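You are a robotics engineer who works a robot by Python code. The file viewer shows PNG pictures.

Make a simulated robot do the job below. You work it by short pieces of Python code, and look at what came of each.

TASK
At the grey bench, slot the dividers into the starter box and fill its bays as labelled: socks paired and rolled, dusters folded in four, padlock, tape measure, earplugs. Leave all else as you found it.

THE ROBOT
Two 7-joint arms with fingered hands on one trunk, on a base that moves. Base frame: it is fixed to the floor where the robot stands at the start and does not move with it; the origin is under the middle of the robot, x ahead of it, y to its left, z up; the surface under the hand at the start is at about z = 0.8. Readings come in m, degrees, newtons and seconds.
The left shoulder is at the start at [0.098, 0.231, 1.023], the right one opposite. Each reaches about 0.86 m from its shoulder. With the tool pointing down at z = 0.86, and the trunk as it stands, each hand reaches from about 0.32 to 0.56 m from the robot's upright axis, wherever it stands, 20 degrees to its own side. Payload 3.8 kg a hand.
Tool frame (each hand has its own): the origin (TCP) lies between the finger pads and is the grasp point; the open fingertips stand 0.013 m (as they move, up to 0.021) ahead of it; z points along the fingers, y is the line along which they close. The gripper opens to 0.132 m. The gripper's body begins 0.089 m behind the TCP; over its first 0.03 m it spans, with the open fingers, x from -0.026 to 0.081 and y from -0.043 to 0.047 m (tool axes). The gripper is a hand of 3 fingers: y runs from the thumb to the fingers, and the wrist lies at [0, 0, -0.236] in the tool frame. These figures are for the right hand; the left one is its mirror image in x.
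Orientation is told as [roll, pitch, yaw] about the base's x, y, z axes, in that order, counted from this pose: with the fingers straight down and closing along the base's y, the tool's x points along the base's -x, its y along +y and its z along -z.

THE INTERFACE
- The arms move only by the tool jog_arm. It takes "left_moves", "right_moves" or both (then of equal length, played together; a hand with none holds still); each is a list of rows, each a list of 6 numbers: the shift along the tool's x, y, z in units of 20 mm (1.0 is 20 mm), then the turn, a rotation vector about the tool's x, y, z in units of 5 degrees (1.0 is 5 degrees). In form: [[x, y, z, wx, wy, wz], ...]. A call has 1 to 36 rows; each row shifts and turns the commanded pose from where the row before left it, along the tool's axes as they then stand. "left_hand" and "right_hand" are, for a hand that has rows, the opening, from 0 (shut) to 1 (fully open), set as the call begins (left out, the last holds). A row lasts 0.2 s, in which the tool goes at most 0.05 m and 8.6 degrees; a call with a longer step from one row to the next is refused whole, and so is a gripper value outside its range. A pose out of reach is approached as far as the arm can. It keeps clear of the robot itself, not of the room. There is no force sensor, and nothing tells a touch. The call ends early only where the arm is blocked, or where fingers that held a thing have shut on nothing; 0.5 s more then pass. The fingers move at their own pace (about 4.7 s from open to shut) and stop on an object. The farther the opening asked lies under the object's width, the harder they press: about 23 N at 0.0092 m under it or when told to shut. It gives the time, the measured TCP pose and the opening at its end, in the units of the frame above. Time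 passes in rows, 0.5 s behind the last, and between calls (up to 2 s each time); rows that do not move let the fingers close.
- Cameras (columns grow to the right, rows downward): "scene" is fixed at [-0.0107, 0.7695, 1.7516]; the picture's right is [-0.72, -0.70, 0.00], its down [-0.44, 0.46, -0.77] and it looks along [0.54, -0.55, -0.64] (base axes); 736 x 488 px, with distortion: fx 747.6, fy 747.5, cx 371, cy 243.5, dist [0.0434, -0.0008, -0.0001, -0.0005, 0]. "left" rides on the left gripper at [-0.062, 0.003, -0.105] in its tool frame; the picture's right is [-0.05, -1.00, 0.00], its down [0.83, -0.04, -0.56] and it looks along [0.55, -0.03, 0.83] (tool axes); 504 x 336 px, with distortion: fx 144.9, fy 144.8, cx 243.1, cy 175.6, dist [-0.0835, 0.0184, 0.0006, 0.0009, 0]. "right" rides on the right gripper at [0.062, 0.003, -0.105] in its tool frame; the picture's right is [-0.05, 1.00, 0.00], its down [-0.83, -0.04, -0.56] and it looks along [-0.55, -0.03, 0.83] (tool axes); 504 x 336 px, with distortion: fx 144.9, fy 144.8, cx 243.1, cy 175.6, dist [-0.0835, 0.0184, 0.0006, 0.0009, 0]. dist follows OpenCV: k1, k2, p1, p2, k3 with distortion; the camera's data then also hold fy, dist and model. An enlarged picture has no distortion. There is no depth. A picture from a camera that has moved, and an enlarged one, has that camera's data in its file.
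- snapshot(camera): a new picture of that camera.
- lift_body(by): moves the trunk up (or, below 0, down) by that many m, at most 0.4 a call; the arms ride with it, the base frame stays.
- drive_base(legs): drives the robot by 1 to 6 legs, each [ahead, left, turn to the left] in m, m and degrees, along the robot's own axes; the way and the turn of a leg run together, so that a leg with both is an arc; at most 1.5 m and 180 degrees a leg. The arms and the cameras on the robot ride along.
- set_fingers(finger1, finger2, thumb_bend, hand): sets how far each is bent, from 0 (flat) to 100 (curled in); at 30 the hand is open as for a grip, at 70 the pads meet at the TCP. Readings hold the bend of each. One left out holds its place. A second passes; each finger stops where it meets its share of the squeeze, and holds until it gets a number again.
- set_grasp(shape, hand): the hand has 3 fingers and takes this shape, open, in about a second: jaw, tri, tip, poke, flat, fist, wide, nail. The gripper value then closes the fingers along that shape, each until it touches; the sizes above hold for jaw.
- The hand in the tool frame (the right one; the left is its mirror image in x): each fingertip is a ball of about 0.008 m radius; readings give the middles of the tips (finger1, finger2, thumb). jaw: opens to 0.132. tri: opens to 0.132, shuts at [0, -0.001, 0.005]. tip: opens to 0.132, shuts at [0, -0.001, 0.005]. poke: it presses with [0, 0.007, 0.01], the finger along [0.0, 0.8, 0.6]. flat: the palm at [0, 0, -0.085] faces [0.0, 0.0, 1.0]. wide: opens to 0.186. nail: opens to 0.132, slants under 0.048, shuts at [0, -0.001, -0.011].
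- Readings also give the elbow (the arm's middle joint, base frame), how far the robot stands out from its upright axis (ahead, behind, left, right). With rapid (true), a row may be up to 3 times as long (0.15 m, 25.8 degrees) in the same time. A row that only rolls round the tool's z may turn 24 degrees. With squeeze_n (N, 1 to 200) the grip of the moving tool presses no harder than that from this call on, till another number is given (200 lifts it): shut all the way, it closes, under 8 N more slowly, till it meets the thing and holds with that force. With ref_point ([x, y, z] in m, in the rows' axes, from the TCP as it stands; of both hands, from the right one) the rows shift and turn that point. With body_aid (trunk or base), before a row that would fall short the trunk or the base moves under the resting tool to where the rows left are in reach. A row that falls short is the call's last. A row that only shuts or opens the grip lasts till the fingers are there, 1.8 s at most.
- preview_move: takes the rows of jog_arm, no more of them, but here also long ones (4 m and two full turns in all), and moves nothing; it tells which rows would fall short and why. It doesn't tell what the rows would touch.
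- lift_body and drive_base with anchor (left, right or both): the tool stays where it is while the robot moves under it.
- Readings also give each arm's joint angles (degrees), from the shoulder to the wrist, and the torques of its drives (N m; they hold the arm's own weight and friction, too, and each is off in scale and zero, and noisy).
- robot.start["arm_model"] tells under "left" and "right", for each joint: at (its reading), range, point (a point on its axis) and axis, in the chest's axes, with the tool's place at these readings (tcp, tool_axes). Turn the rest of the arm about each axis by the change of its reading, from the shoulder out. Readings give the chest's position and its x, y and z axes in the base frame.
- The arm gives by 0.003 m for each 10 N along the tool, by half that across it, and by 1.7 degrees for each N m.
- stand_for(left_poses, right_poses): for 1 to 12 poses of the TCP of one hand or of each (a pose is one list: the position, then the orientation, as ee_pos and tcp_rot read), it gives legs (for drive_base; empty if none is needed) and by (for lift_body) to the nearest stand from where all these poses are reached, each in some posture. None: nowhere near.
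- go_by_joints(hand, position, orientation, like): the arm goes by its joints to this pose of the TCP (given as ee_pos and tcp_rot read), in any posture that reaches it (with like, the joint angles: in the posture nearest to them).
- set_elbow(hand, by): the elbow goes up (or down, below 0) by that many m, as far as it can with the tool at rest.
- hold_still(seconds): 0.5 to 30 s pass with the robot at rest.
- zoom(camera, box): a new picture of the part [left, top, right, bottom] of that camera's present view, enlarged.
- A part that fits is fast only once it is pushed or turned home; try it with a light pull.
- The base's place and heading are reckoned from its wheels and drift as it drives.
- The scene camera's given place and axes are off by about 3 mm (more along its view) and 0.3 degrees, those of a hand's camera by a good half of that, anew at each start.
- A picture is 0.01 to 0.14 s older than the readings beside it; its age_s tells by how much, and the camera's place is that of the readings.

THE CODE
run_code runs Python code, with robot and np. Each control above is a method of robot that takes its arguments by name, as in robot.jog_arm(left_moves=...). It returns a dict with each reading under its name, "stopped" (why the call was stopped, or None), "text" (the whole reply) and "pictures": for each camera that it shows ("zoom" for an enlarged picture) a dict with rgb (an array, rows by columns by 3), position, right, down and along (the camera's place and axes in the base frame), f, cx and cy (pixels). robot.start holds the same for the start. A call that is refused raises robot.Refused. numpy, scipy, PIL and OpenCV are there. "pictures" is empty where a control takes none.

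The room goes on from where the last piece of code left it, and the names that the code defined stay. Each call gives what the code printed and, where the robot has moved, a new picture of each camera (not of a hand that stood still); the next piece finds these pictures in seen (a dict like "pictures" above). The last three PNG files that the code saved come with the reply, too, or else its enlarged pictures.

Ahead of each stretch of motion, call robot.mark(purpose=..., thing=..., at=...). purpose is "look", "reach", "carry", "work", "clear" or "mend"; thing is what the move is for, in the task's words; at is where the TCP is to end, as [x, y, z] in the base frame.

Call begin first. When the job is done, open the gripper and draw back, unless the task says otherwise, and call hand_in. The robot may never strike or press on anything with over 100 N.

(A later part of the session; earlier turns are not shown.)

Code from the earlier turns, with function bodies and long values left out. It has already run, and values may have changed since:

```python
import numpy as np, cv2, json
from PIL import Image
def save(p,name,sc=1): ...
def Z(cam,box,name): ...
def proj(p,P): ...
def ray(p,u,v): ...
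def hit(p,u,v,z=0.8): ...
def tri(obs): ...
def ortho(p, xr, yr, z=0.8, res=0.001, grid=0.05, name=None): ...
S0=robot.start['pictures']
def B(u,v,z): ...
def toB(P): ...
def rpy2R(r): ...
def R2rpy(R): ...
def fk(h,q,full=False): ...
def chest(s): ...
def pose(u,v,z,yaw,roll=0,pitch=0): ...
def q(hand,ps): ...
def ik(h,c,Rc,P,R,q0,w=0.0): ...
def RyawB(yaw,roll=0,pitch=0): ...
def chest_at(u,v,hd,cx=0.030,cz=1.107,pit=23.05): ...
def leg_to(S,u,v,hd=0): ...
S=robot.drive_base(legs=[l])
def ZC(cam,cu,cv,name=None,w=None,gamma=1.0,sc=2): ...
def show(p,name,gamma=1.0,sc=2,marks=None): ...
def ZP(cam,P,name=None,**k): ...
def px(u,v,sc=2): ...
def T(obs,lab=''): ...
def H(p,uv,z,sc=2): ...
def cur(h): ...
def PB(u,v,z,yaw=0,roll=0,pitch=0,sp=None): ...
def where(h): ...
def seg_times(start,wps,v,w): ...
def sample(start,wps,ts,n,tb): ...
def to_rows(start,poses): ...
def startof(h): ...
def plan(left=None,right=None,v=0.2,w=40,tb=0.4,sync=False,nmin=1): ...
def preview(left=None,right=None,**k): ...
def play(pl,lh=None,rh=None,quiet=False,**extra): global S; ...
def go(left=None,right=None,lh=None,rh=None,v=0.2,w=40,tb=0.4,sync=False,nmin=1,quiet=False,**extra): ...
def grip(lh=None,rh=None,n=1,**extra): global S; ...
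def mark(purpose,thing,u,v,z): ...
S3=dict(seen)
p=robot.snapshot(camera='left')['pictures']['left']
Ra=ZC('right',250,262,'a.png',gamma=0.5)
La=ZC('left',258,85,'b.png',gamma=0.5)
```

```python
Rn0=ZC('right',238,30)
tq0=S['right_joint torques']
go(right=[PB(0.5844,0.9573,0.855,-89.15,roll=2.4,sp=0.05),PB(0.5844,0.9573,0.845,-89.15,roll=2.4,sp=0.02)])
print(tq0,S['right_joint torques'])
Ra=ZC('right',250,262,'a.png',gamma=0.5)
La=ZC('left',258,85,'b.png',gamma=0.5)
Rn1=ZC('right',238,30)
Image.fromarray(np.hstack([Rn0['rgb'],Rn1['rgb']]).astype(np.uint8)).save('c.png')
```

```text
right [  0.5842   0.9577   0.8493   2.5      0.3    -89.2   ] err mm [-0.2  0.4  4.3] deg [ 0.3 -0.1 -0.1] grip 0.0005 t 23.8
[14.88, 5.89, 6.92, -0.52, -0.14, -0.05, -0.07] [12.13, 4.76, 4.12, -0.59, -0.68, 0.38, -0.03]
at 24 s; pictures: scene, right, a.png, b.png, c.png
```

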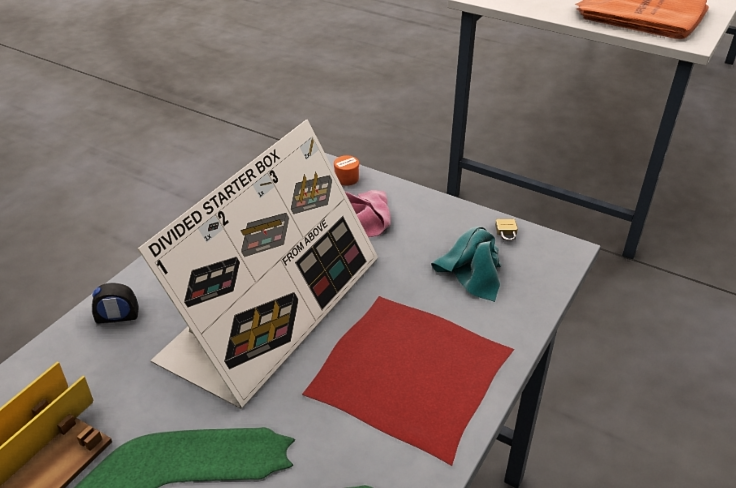

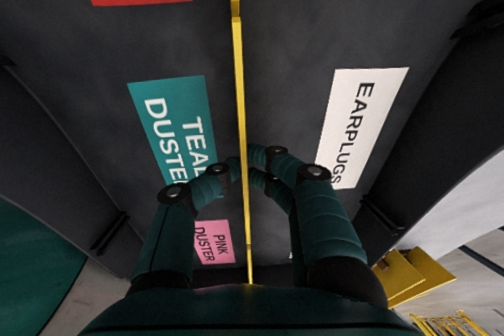

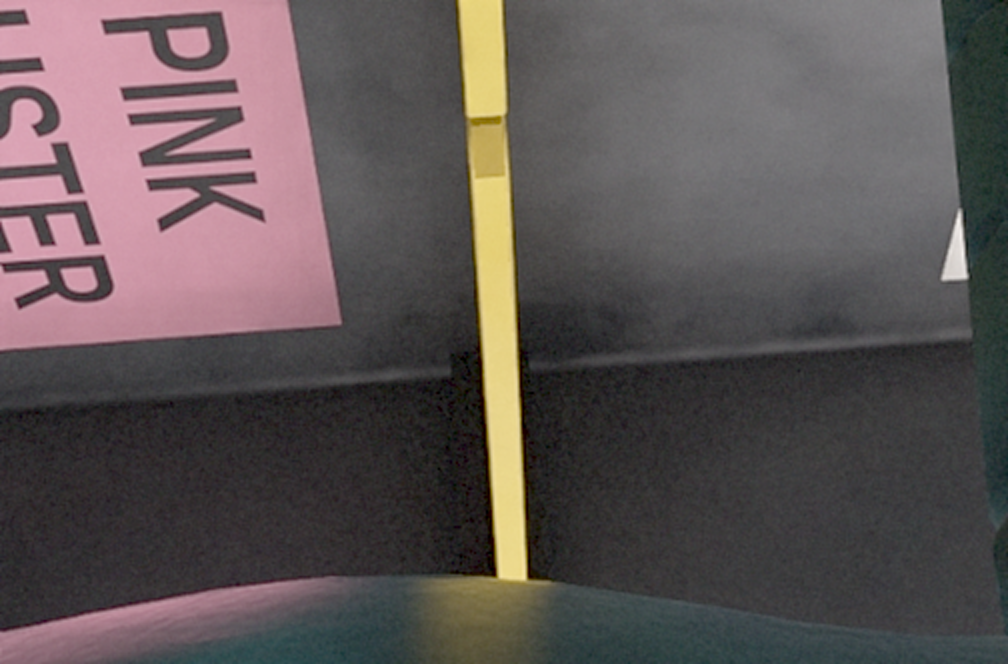

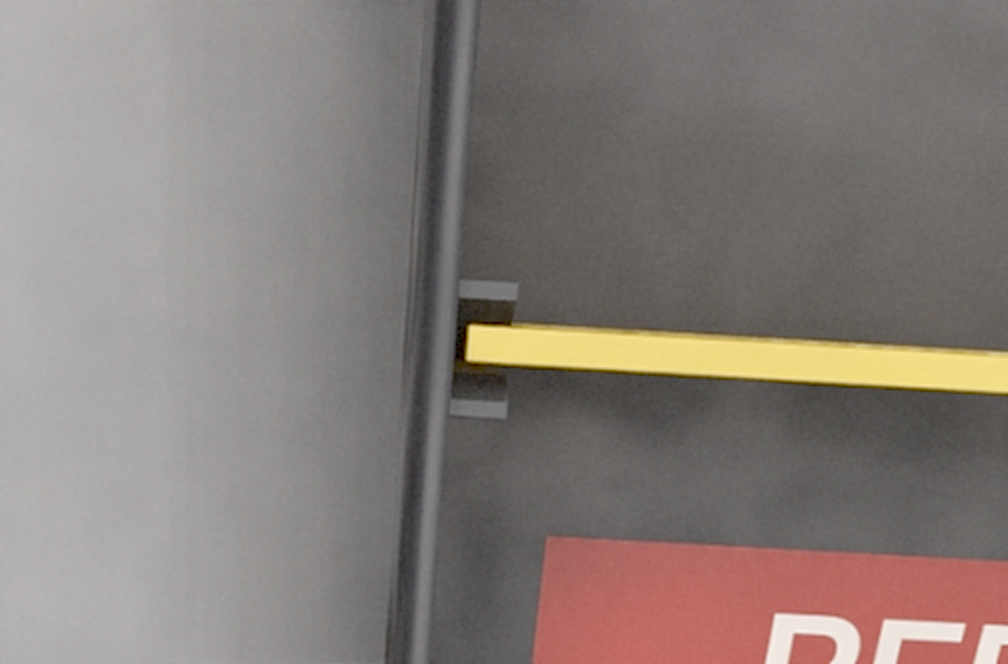

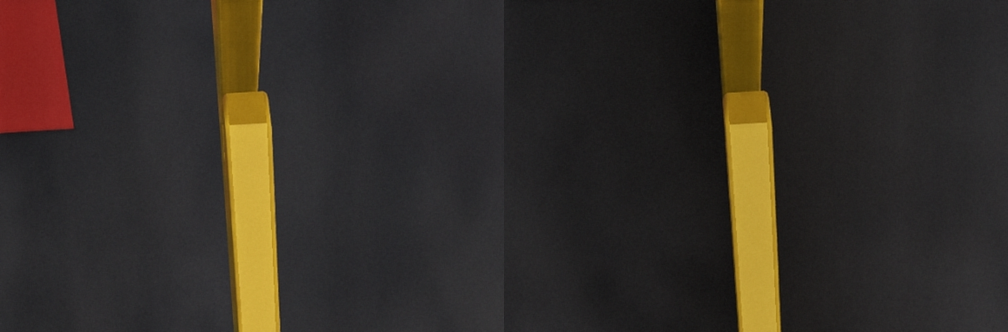

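```python
Lb0=ZC('left',400,100)
go(right=[PB(0.5844,0.9573,0.854,-89.15,roll=2.4,sp=0.02)])
print(S['right_joint torques'])
Lb1=ZC('left',400,100)
La1=ZC('left',258,85)
g=lambda p:(255*(np.asarray(p['rgb'])/255.)**0.6).astype(np.uint8)
Image.fromarray(np.vstack([np.hstack([g(Lb0),g(Lb1)]),np.hstack([g(La),g(La1)])])).save('c.png')
```

```text
right [  0.5846   0.9577   0.8537   2.5      0.2    -89.2   ] err mm [ 0.2  0.4 -0.3] deg [ 0.2 -0.1 -0.1] grip 0.0005 t 25.3
[15.65, 6.03, 6.99, -1.28, -0.76, -0.26, -0.07]
at 25 s; pictures: scene, right, c.png
```

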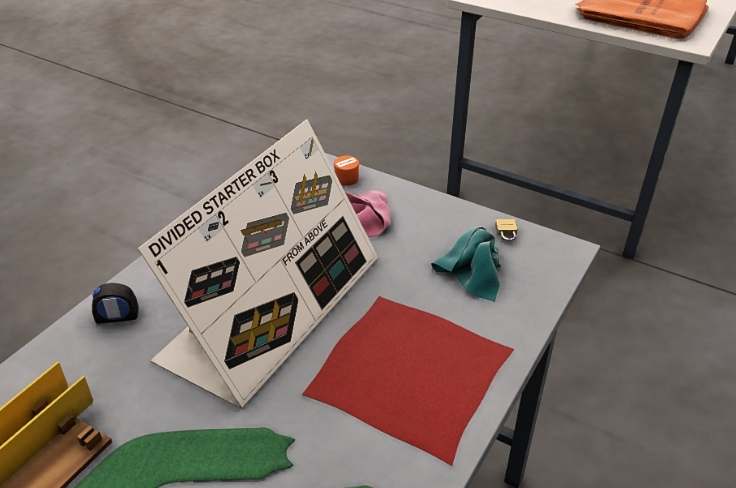

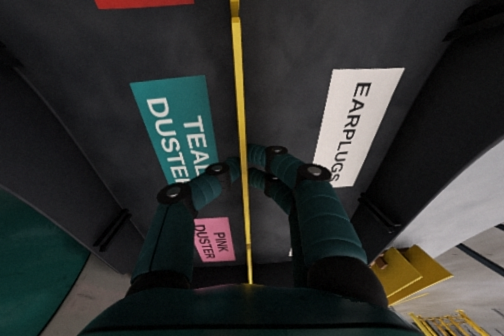

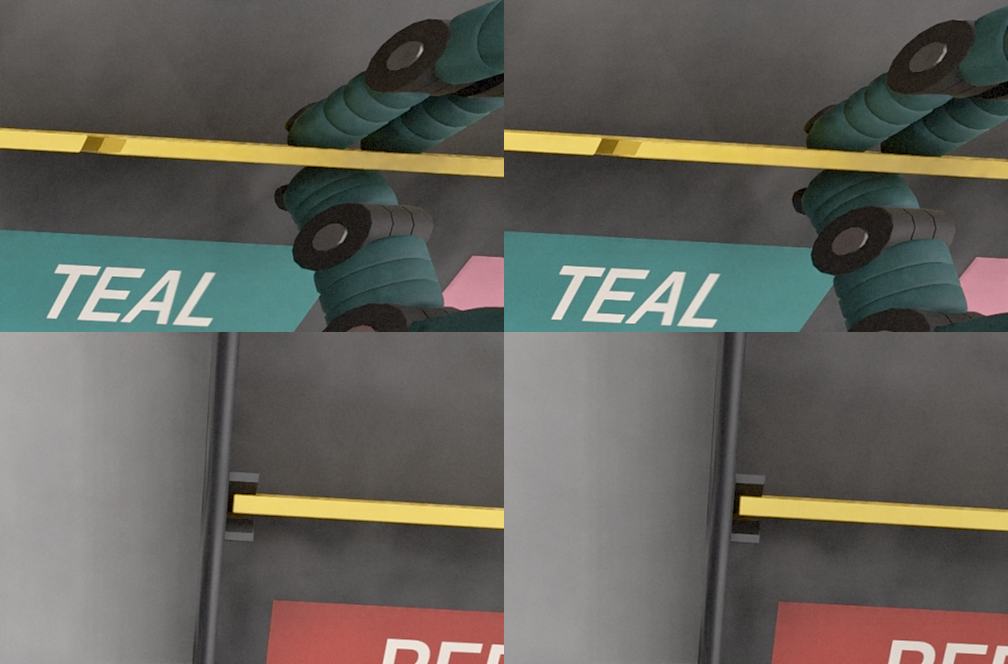

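```python
go(right=[PB(0.5844,0.9573,0.841,-89.15,roll=2.4,sp=0.02)])
print(S['right_joint torques'],S['right_fingertips'])
Lb2=ZC('left',400,100,'a.png',gamma=0.6)
Rn2=ZC('right',205,25,'b.png',gamma=0.6)
Image.fromarray(np.hstack([g(Lb0),g(Lb2)])).save('c.png')
```

```text
right [  0.5844   0.9581   0.8487   2.6      0.5    -89.2   ] err mm [0.  0.8 7.7] deg [ 0.5 -0.2 -0.1] grip 0.0014 t 26.8
[9.46, 3.48, 1.05, -0.32, -0.47, 0.18, -0.05] [[0.012, 0.0077, 0.0043], [-0.0118, 0.0078, 0.0041], [0.0005, -0.0068, 0.0033]]
at 27 s; pictures: scene, right, a.png, b.png, c.png
```

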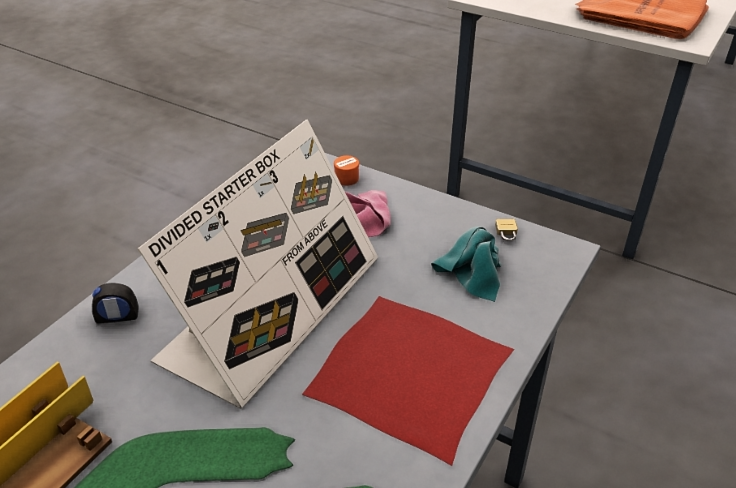

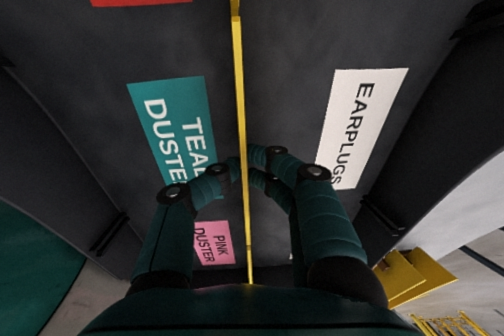

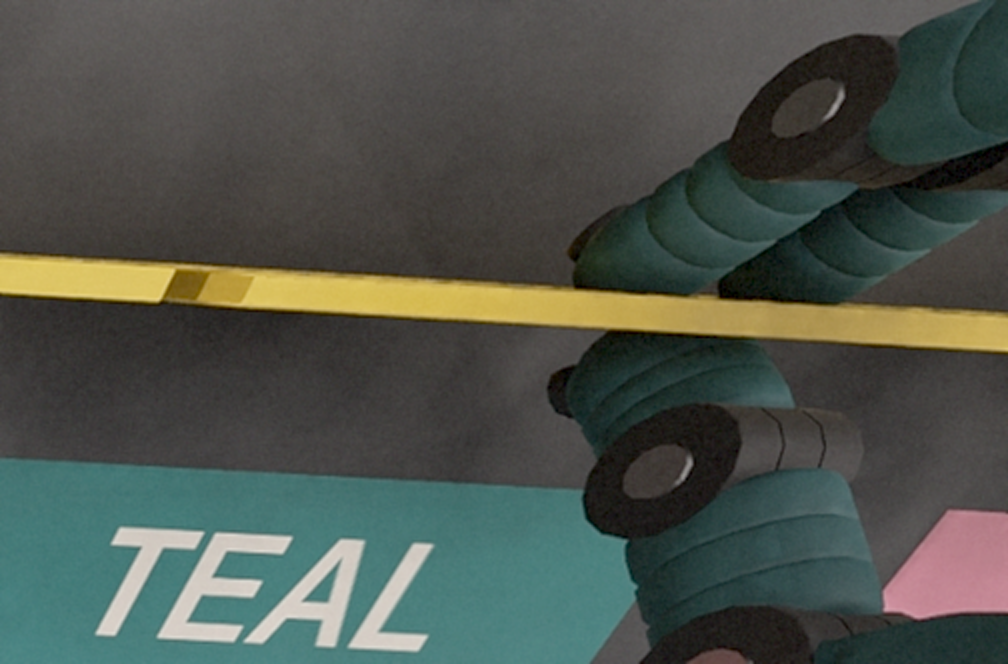

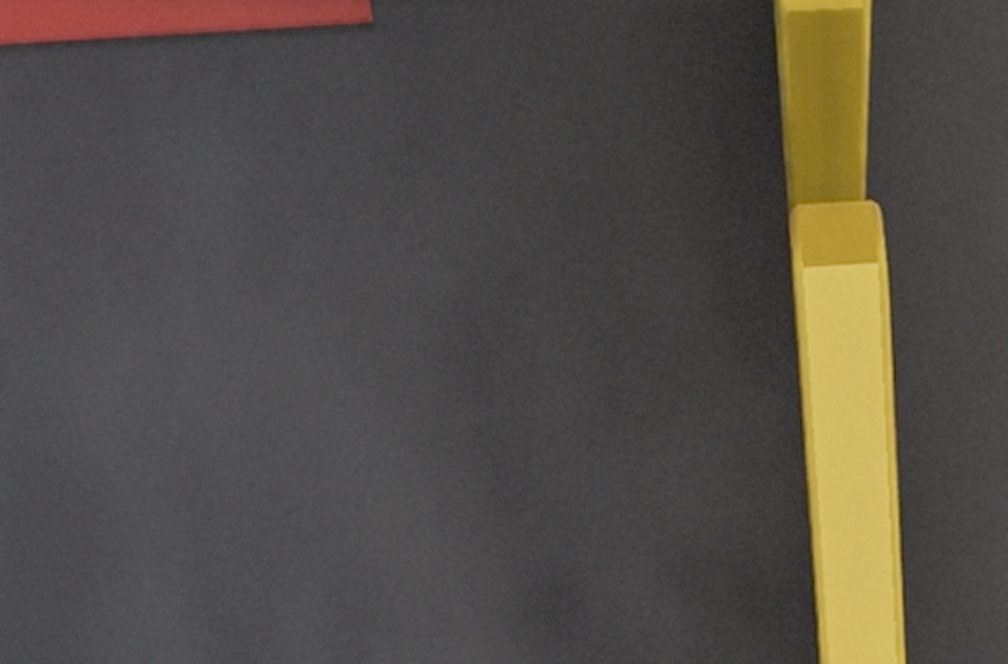

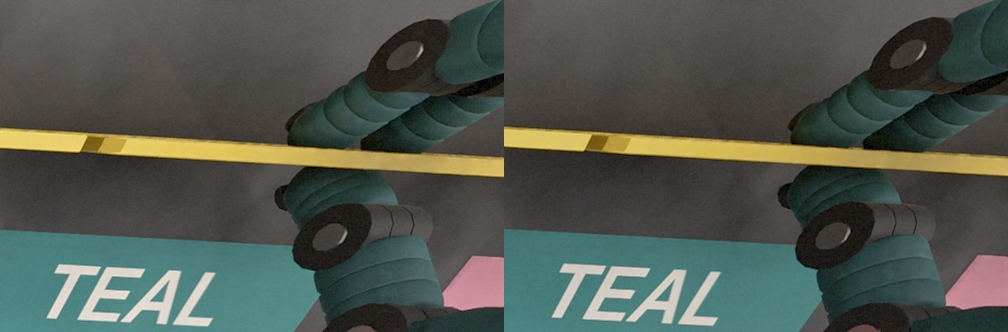

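```python
def Hv(p,uv,v):
    d=toB(ray(p,*uv)); o=toB(p['position']); return o+d*(v-o[1])/d[1]
p=seen['right']; show(p,'a.png',0.6)
for uv in [(86,255),(70,215),(45,190),(5,174)]: print(uv,Hv(p,uv,0.78),Hv(p,uv,0.86))
preview(right=[PB(0.5844,0.9573,0.93,-89.15),PB(0.915,0.564,0.93,-89.15),PB(0.915,0.564,0.855,-89.15),PB(0.915,0.564,0.95,-89.15),PB(0.547,1.051,0.95,0.85),PB(0.547,1.051,0.85,0.85)],v=0.24)
```

```text
(86, 255) [0.2922 0.78   0.8197] [0.3887 0.86   0.8645]
(70, 215) [0.1579 0.78   0.7181] [0.2993 0.86   0.7969]
(45, 190) [-0.0412  0.78    0.6036] [0.1667 0.86   0.7207]
(5, 174) [-0.3308  0.78    0.4774] [-0.0261  0.86    0.6367]
33 every row is in reach
right fingertips at the last pose, as now bent (base frame): [[0.29, 1.151, 0.846], [0.313, 1.157, 0.846], [0.305, 1.139, 0.847]]
at 27 s; pictures: scene, a.png
```

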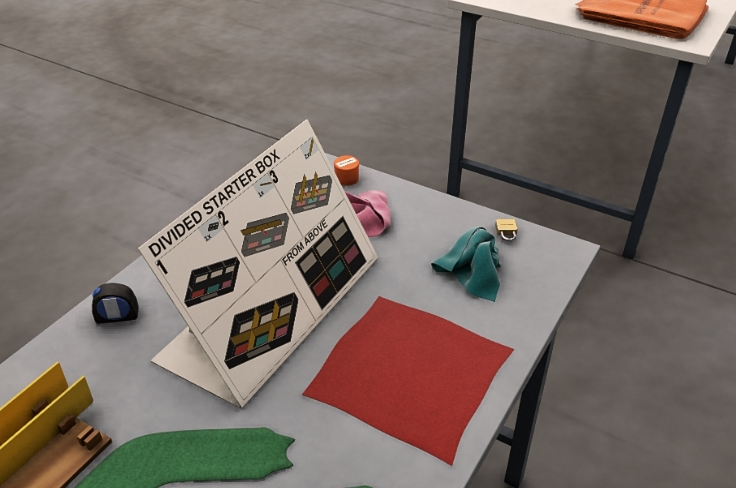

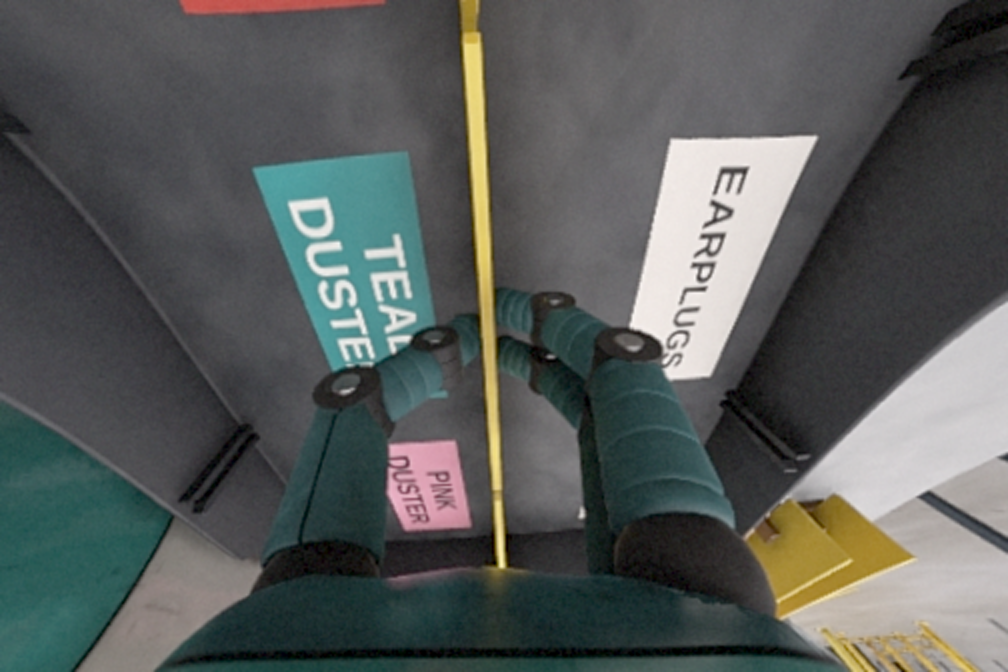

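```python
def camat(h,P,R):
    p0=S0[h]; P0=np.array(robot.start[h+'_ee_pos']); R0_=rpy2R(robot.start[h+'_tcp_rot']); M=R@R0_.T
    p={k:v for k,v in p0.items() if k!='rgb'}
    p['position']=P+M@(p0['position']-P0)
    for k in('right','down','along'): p[k]=M@p0[k]
    return p
p=camat('right',B(0.5873,0.9586,0.9295),RyawB(-89.4))
for uv in [(100,160),(125,190),(130,215),(122,245),(100,285)]: print(uv,Hv(p,uv,0.76),Hv(p,uv,0.80))
p=S3['left']
for uv in [(420,195),(450,212),(480,228),(503,240),(503,195)]: print(uv,Hv(p,uv,0.76),Hv(p,uv,0.80))
```

```text
(100, 160) [-0.0955  0.76    0.4657] [0.0094 0.8    0.5526]
(125, 190) [0.2077 0.76   0.6997] [0.2662 0.8    0.7508]
(130, 215) [0.2951 0.76   0.8021] [0.3403 0.8    0.8375]
(122, 245) [0.3307 0.76   0.8825] [0.3704 0.8    0.9057]
(100, 285) [0.3419 0.76   0.9531] [0.3799 0.8    0.9655]
(420, 195) [0.376  0.76   0.8361] [0.3935 0.8    0.8578]
(450, 212) [0.3787 0.76   0.8975] [0.3959 0.8    0.9143]
(480, 228) [0.3793 0.76   0.9377] [0.3965 0.8    0.9512]
(503, 240) [0.3785 0.76   0.9596] [0.3958 0.8    0.9713]
(503, 195) [0.4479 0.76   0.9134] [0.4595 0.8    0.9288]
at 27 s; pictures: none, as the robot has not moved
```

```python
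mark('clear','long divider',0.5844,0.9573,0.92)
go(right=[PB(0.5844,0.9573,0.8495,-89.15,roll=2.4,sp=0.02)],rh=0.2,nmin=5)
mark('reach','short divider',0.9153,0.564,0.895)
go(right=[PB(0.5844,0.9573,0.905,-89.15,roll=1,sp=0.12),PB(0.62,0.92,0.94,-89.15),PB(0.90,0.58,0.94,-89.15),PB(0.9153,0.564,0.895,-89.15,sp=0.1)],rh=0.22)
Ra=ZC('right',238,35,'a.png')
Rc_=ZC('right',251,245,'c.png')
```

```text
right [  0.5853   0.9582   0.8491   2.5      0.2    -89.2   ] err mm [ 0.9  0.9 -0.4] deg [ 0.2 -0.1 -0.1] grip 0.0262 t 28.9
right [  0.9155   0.5642   0.8956   0.1      0.     -89.1   ] err mm [0.2 0.2 0.6] deg [ 0.  -0.1  0. ] grip 0.0289 t 33.1
at 33 s; pictures: scene, right, a.png, c.png
```

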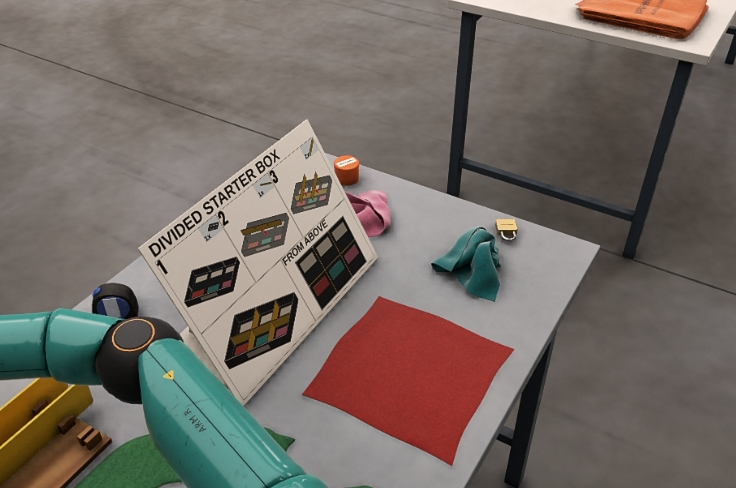

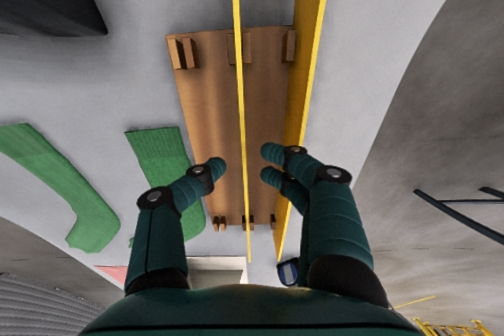

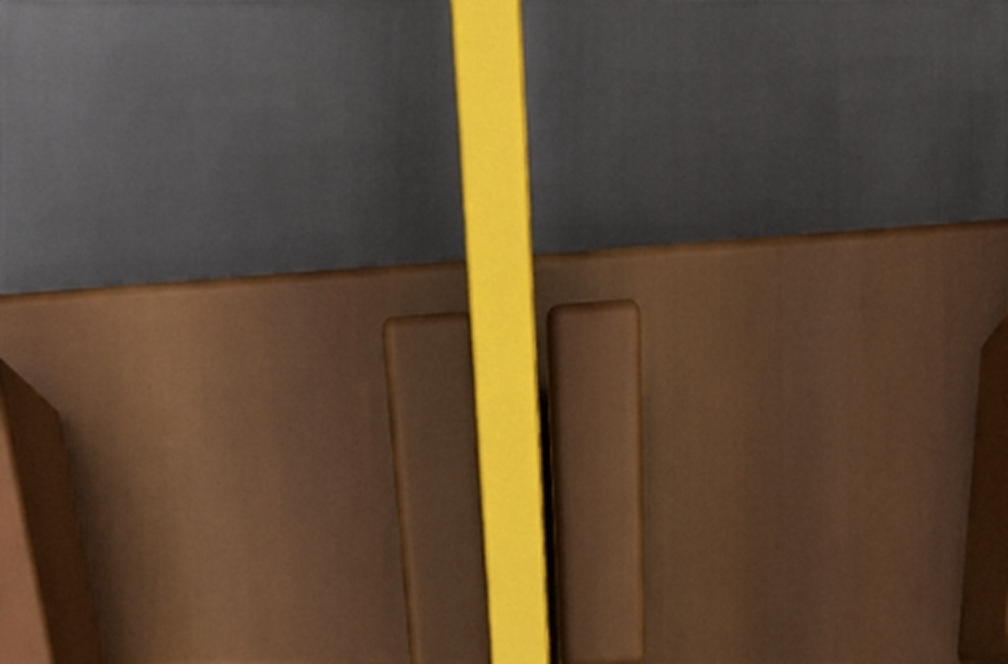

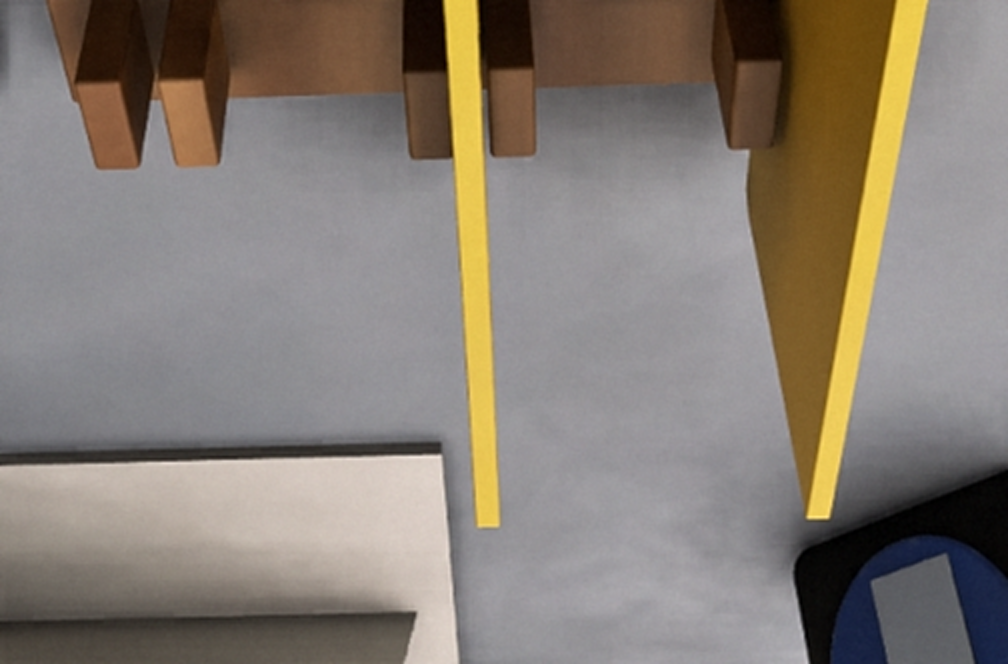

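```python
a=H(Ra,(487,5),0.87); b=H(Rc_,(488,527),0.87); c=H(Rc_,(819,519),0.87); print(a,b,c)
yaw=np.degrees(np.arctan2(b[0]-a[0],a[1]-b[1])); ug=np.interp(0.564,[b[1],a[1]],[b[0],a[0]]); print(yaw,ug)
go(right=[PB(ug-0.0003,0.564,0.855,-90+yaw,roll=2.4)],v=0.08,rh=0.2)
grip(rh=0.0)
```

```text
[0.9139 0.6699 0.87  ] [0.9187 0.3421 0.87  ] [0.9735 0.3427 0.87  ]
0.8361753982320485 0.9154938175074614
right [  0.9145   0.5643   0.8554   2.3      0.2    -89.2   ] err mm [-0.6  0.3  0.4] deg [ 0.2  0.1 -0. ] grip 0.0251 t 34.5
right [  0.9149   0.5642   0.8552   2.3      0.2    -89.2   ] grip 0.0003 [71.0, 71.0, 69.0] None
at 36 s; pictures: scene, right
```

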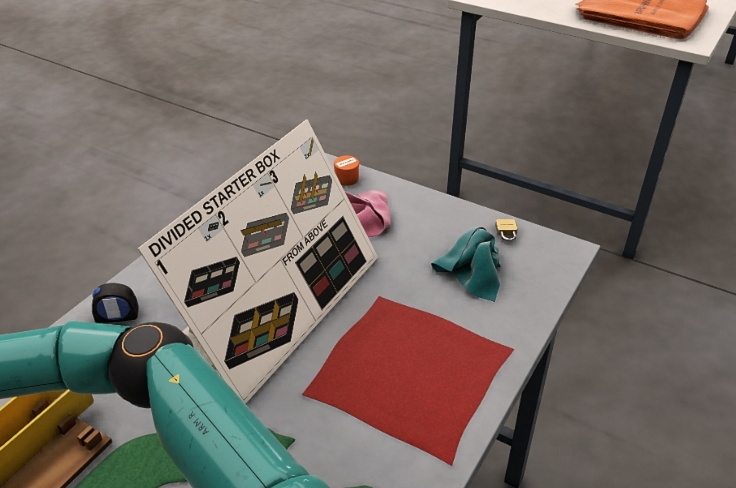

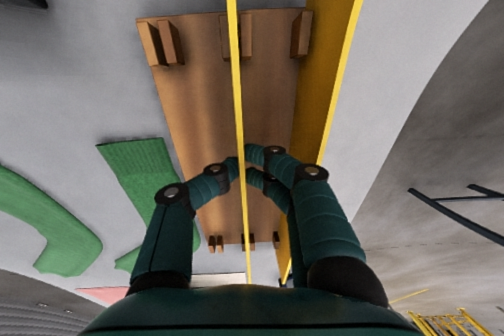

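```python
mark('carry','short divider',0.546,1.048,0.925)
go(right=[PB(0.9152,0.564,0.90,-89.16,roll=2.4,sp=0.08),PB(0.905,0.575,0.955,-89.16,roll=2.4,sp=0.12),PB(0.62,0.95,0.96,-5,roll=2.4),PB(0.55,1.04,0.95,0.85,roll=2.4),PB(0.546,1.048,0.925,0.85,roll=2.4,sp=0.08)],tb=0.5)
Ra=ZC('right',250,250,'a.png',gamma=0.5)
La=ZC('left',385,110,'b.png',gamma=0.5)
Lb=ZC('left',400,180,'c.png',gamma=0.5)
```

```text
right [0.5458 1.0483 0.9246 2.6    0.1    0.5   ] err mm [-0.2  0.3 -0.4] deg [ 0.2  0.1 -0.4] grip 0.0 t 41.4
at 41 s; pictures: scene, right, a.png, b.png, c.png
```

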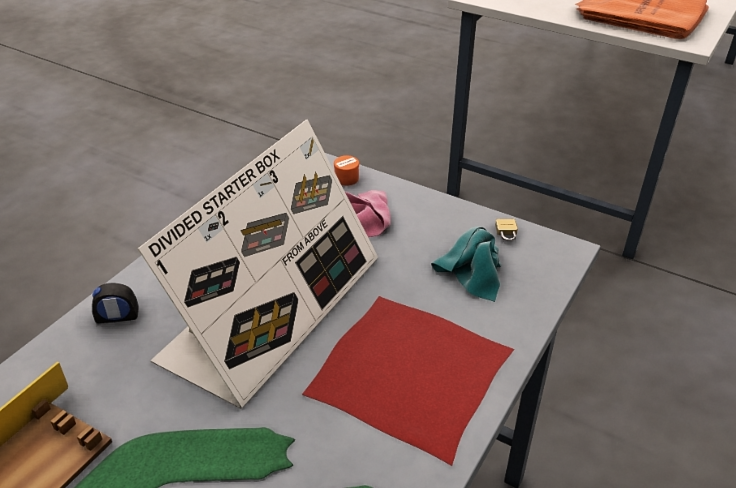

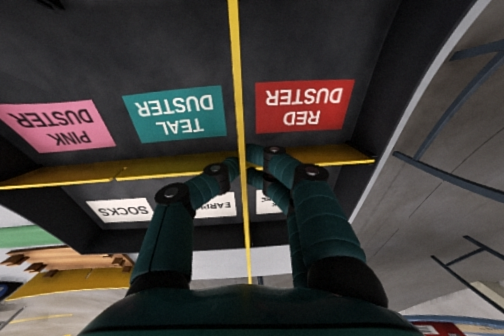

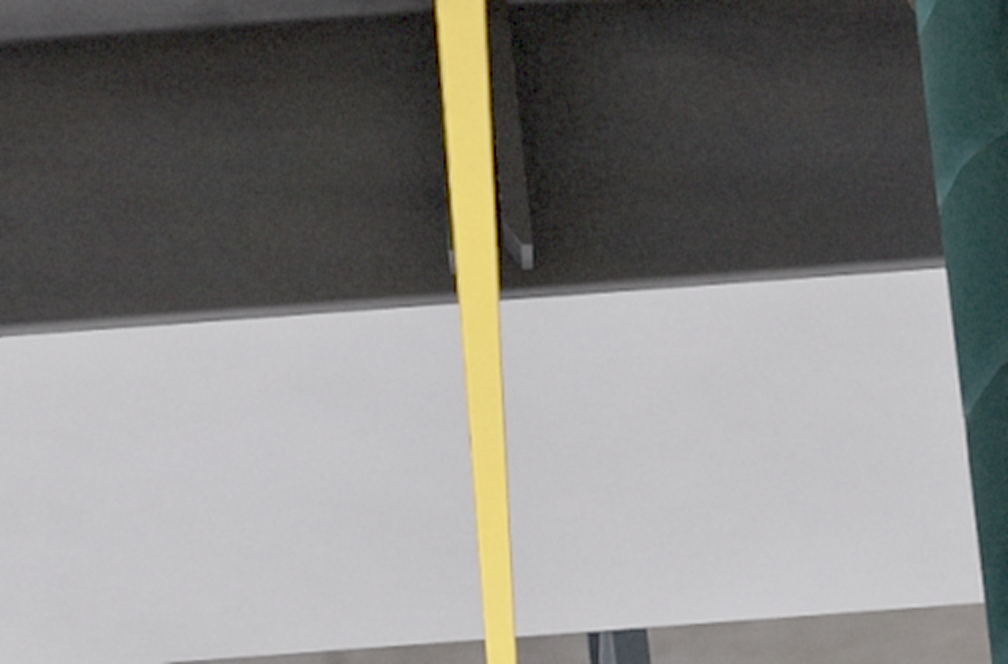

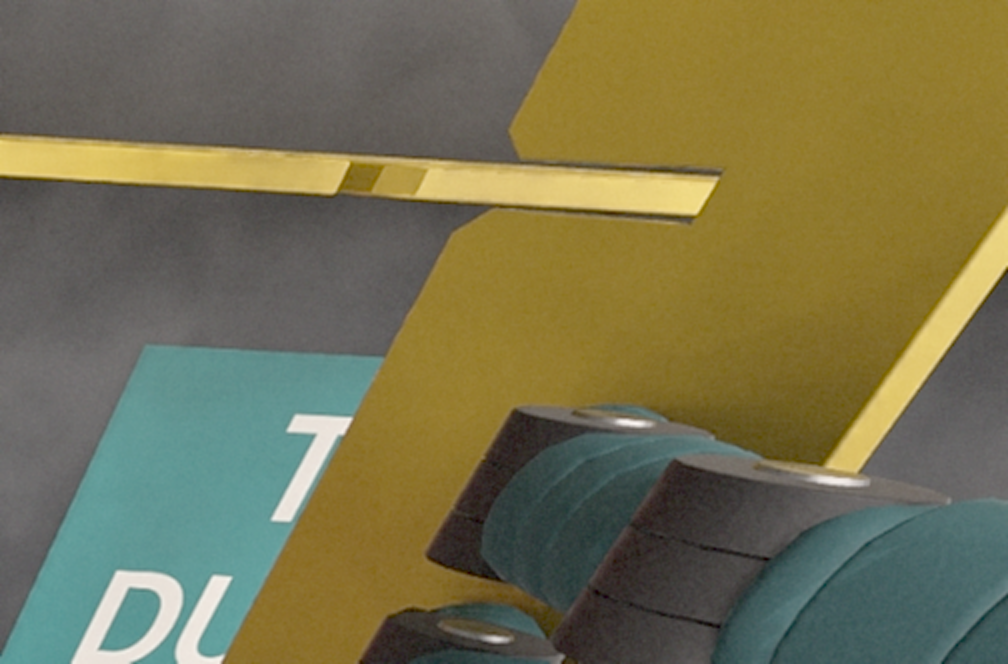

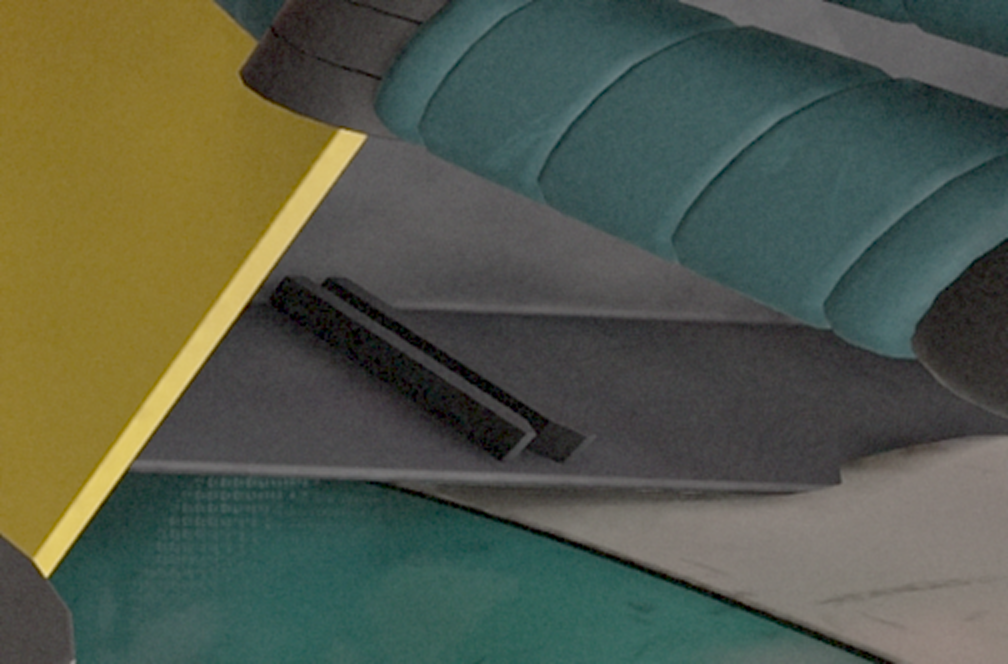

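```python
zt=0.9246+0.015
print('cam',toB(Ra['position']))
print('div',H(Ra,(461,3),zt),H(Ra,(477,250),zt),H(Ra,(500,660),zt))
print('ribs',H(Ra,(451,250),0.862),H(Ra,(526,245),0.862))
Rb=ZC('right',236,30,'a.png',gamma=0.5)
Rc_=ZC('right',125,172,'b.png',gamma=0.6)
Rd=ZC('right',245,175,'c.png',gamma=0.5)
```

```text
cam [0.4835 1.0468 1.0294]
div [0.5969 1.0492 0.9396] [0.6349 1.0496 0.9396] [0.7319 1.0502 0.9396]
ribs [0.7651 1.0471 0.862 ] [0.7652 1.0611 0.862 ]
at 41 s; pictures: a.png, b.png, c.png
```

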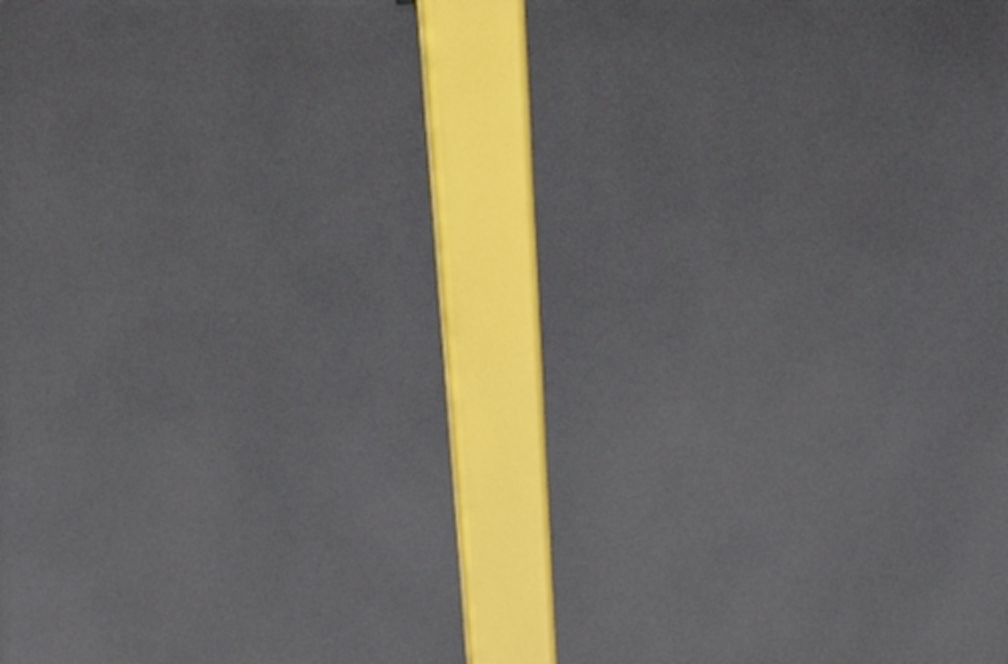

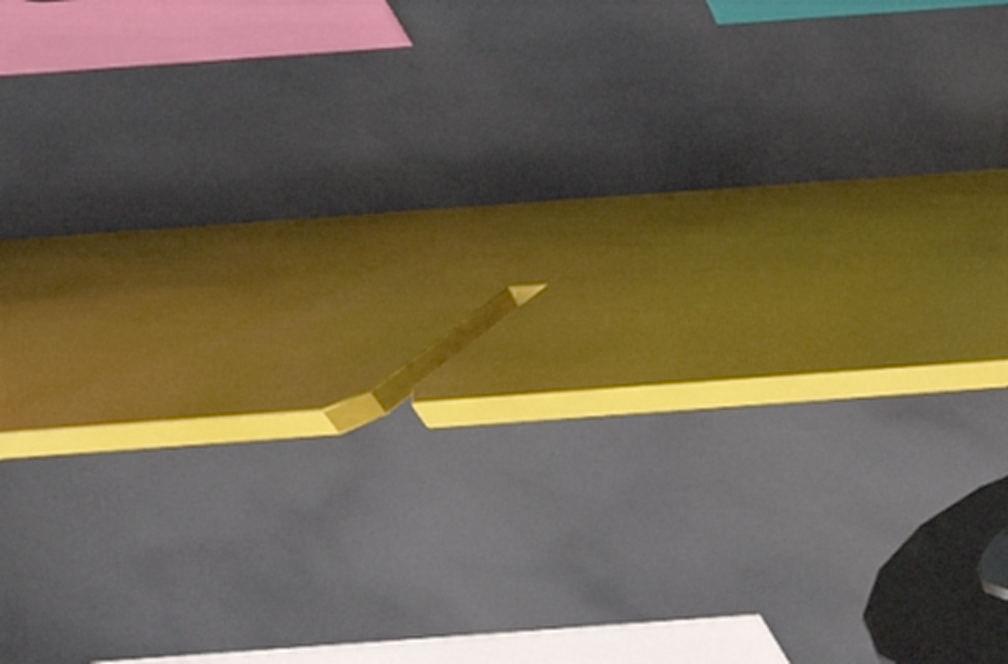

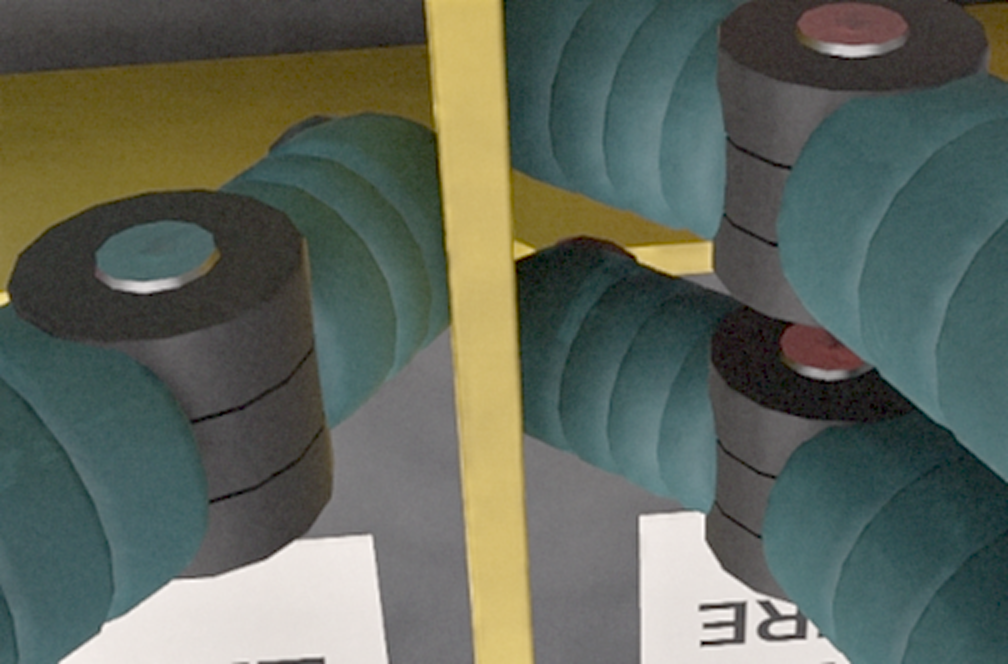

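```python
print('div near',H(Rb,(472,3),zt),H(Rb,(512,660),zt))
print('long top',H(Rc_,(0,445),0.8643),H(Rc_,(333,420),0.8643),H(Rc_,(421,414),0.8643),H(Rc_,(1005,374),0.8643),H(Rd,(700,256),0.8643))
print('long bottom',H(Rc_,(0,240),0.8043),H(Rc_,(1005,171),0.8043))
print('labels inner edges',H(Rd,(373,535),0.8045),H(Rd,(640,514),0.8045))
p=robot.snapshot(camera='right')['pictures']['right']
Re=ZC('right',240,125,'a.png')
```

```text
div near [0.4519 1.0479 0.9396] [0.4722 1.048  0.9396]
long top [0.5867 0.8177 0.8643] [0.5861 0.8601 0.8643] [0.586  0.8713 0.8643] [0.5854 0.9459 0.8643] [0.5836 1.0751 0.8643]
long bottom [0.5856 0.7616 0.8043] [0.584  0.9223 0.8043]
labels inner edges [0.6716 1.0306 0.8045] [0.6707 1.0765 0.8045]
at 41 s; pictures: a.png
```

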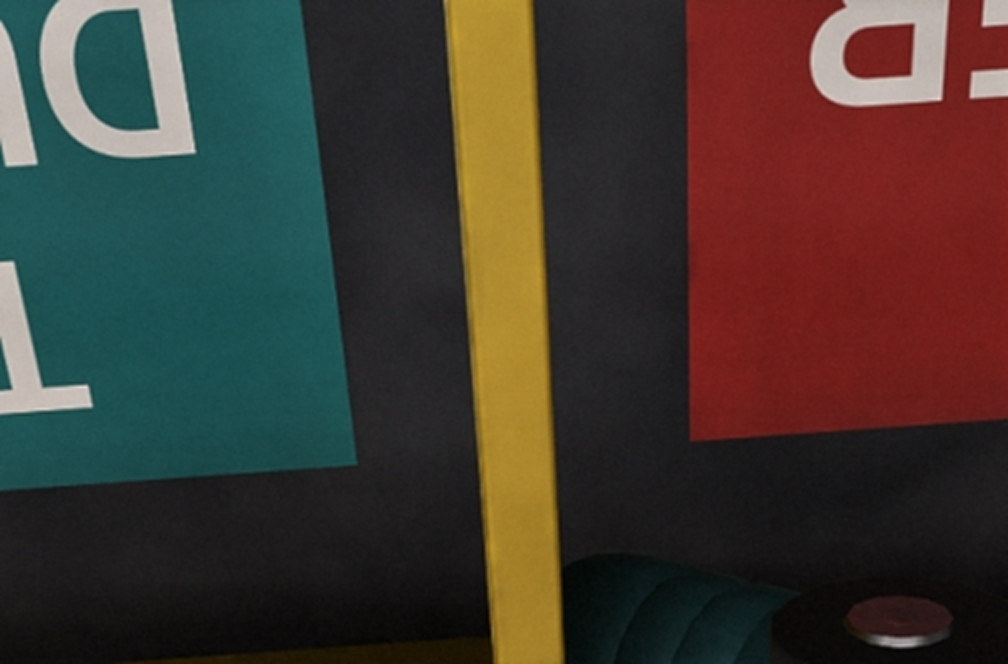

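```python
print(H(Re,(356,464),0.8045),H(Re,(690,441),0.8045))
mark('work','short divider',0.546,1.0508,0.849)
go(right=[PB(0.546,1.0508,0.918,1.05,roll=2.4,sp=0.02),PB(0.546,1.0508,0.890,1.05,roll=2.4,sp=0.04)])
Ra=ZC('right',250,255,'a.png',gamma=0.5)
La=ZC('left',375,110,'b.png',gamma=0.5)
Lb=ZC('left',380,180,'c.png',gamma=0.5)
```

```text
[0.5554 1.0284 0.8045] [0.5548 1.0749 0.8045]
right [ 0.5446  1.0509  0.8902  2.2    -0.3     1.1   ] err mm [-1.4  0.1  0.2] deg [-0.2 -0.3  0. ] grip 0.0 t 43.3
at 43 s; pictures: scene, right, a.png, b.png, c.png
```

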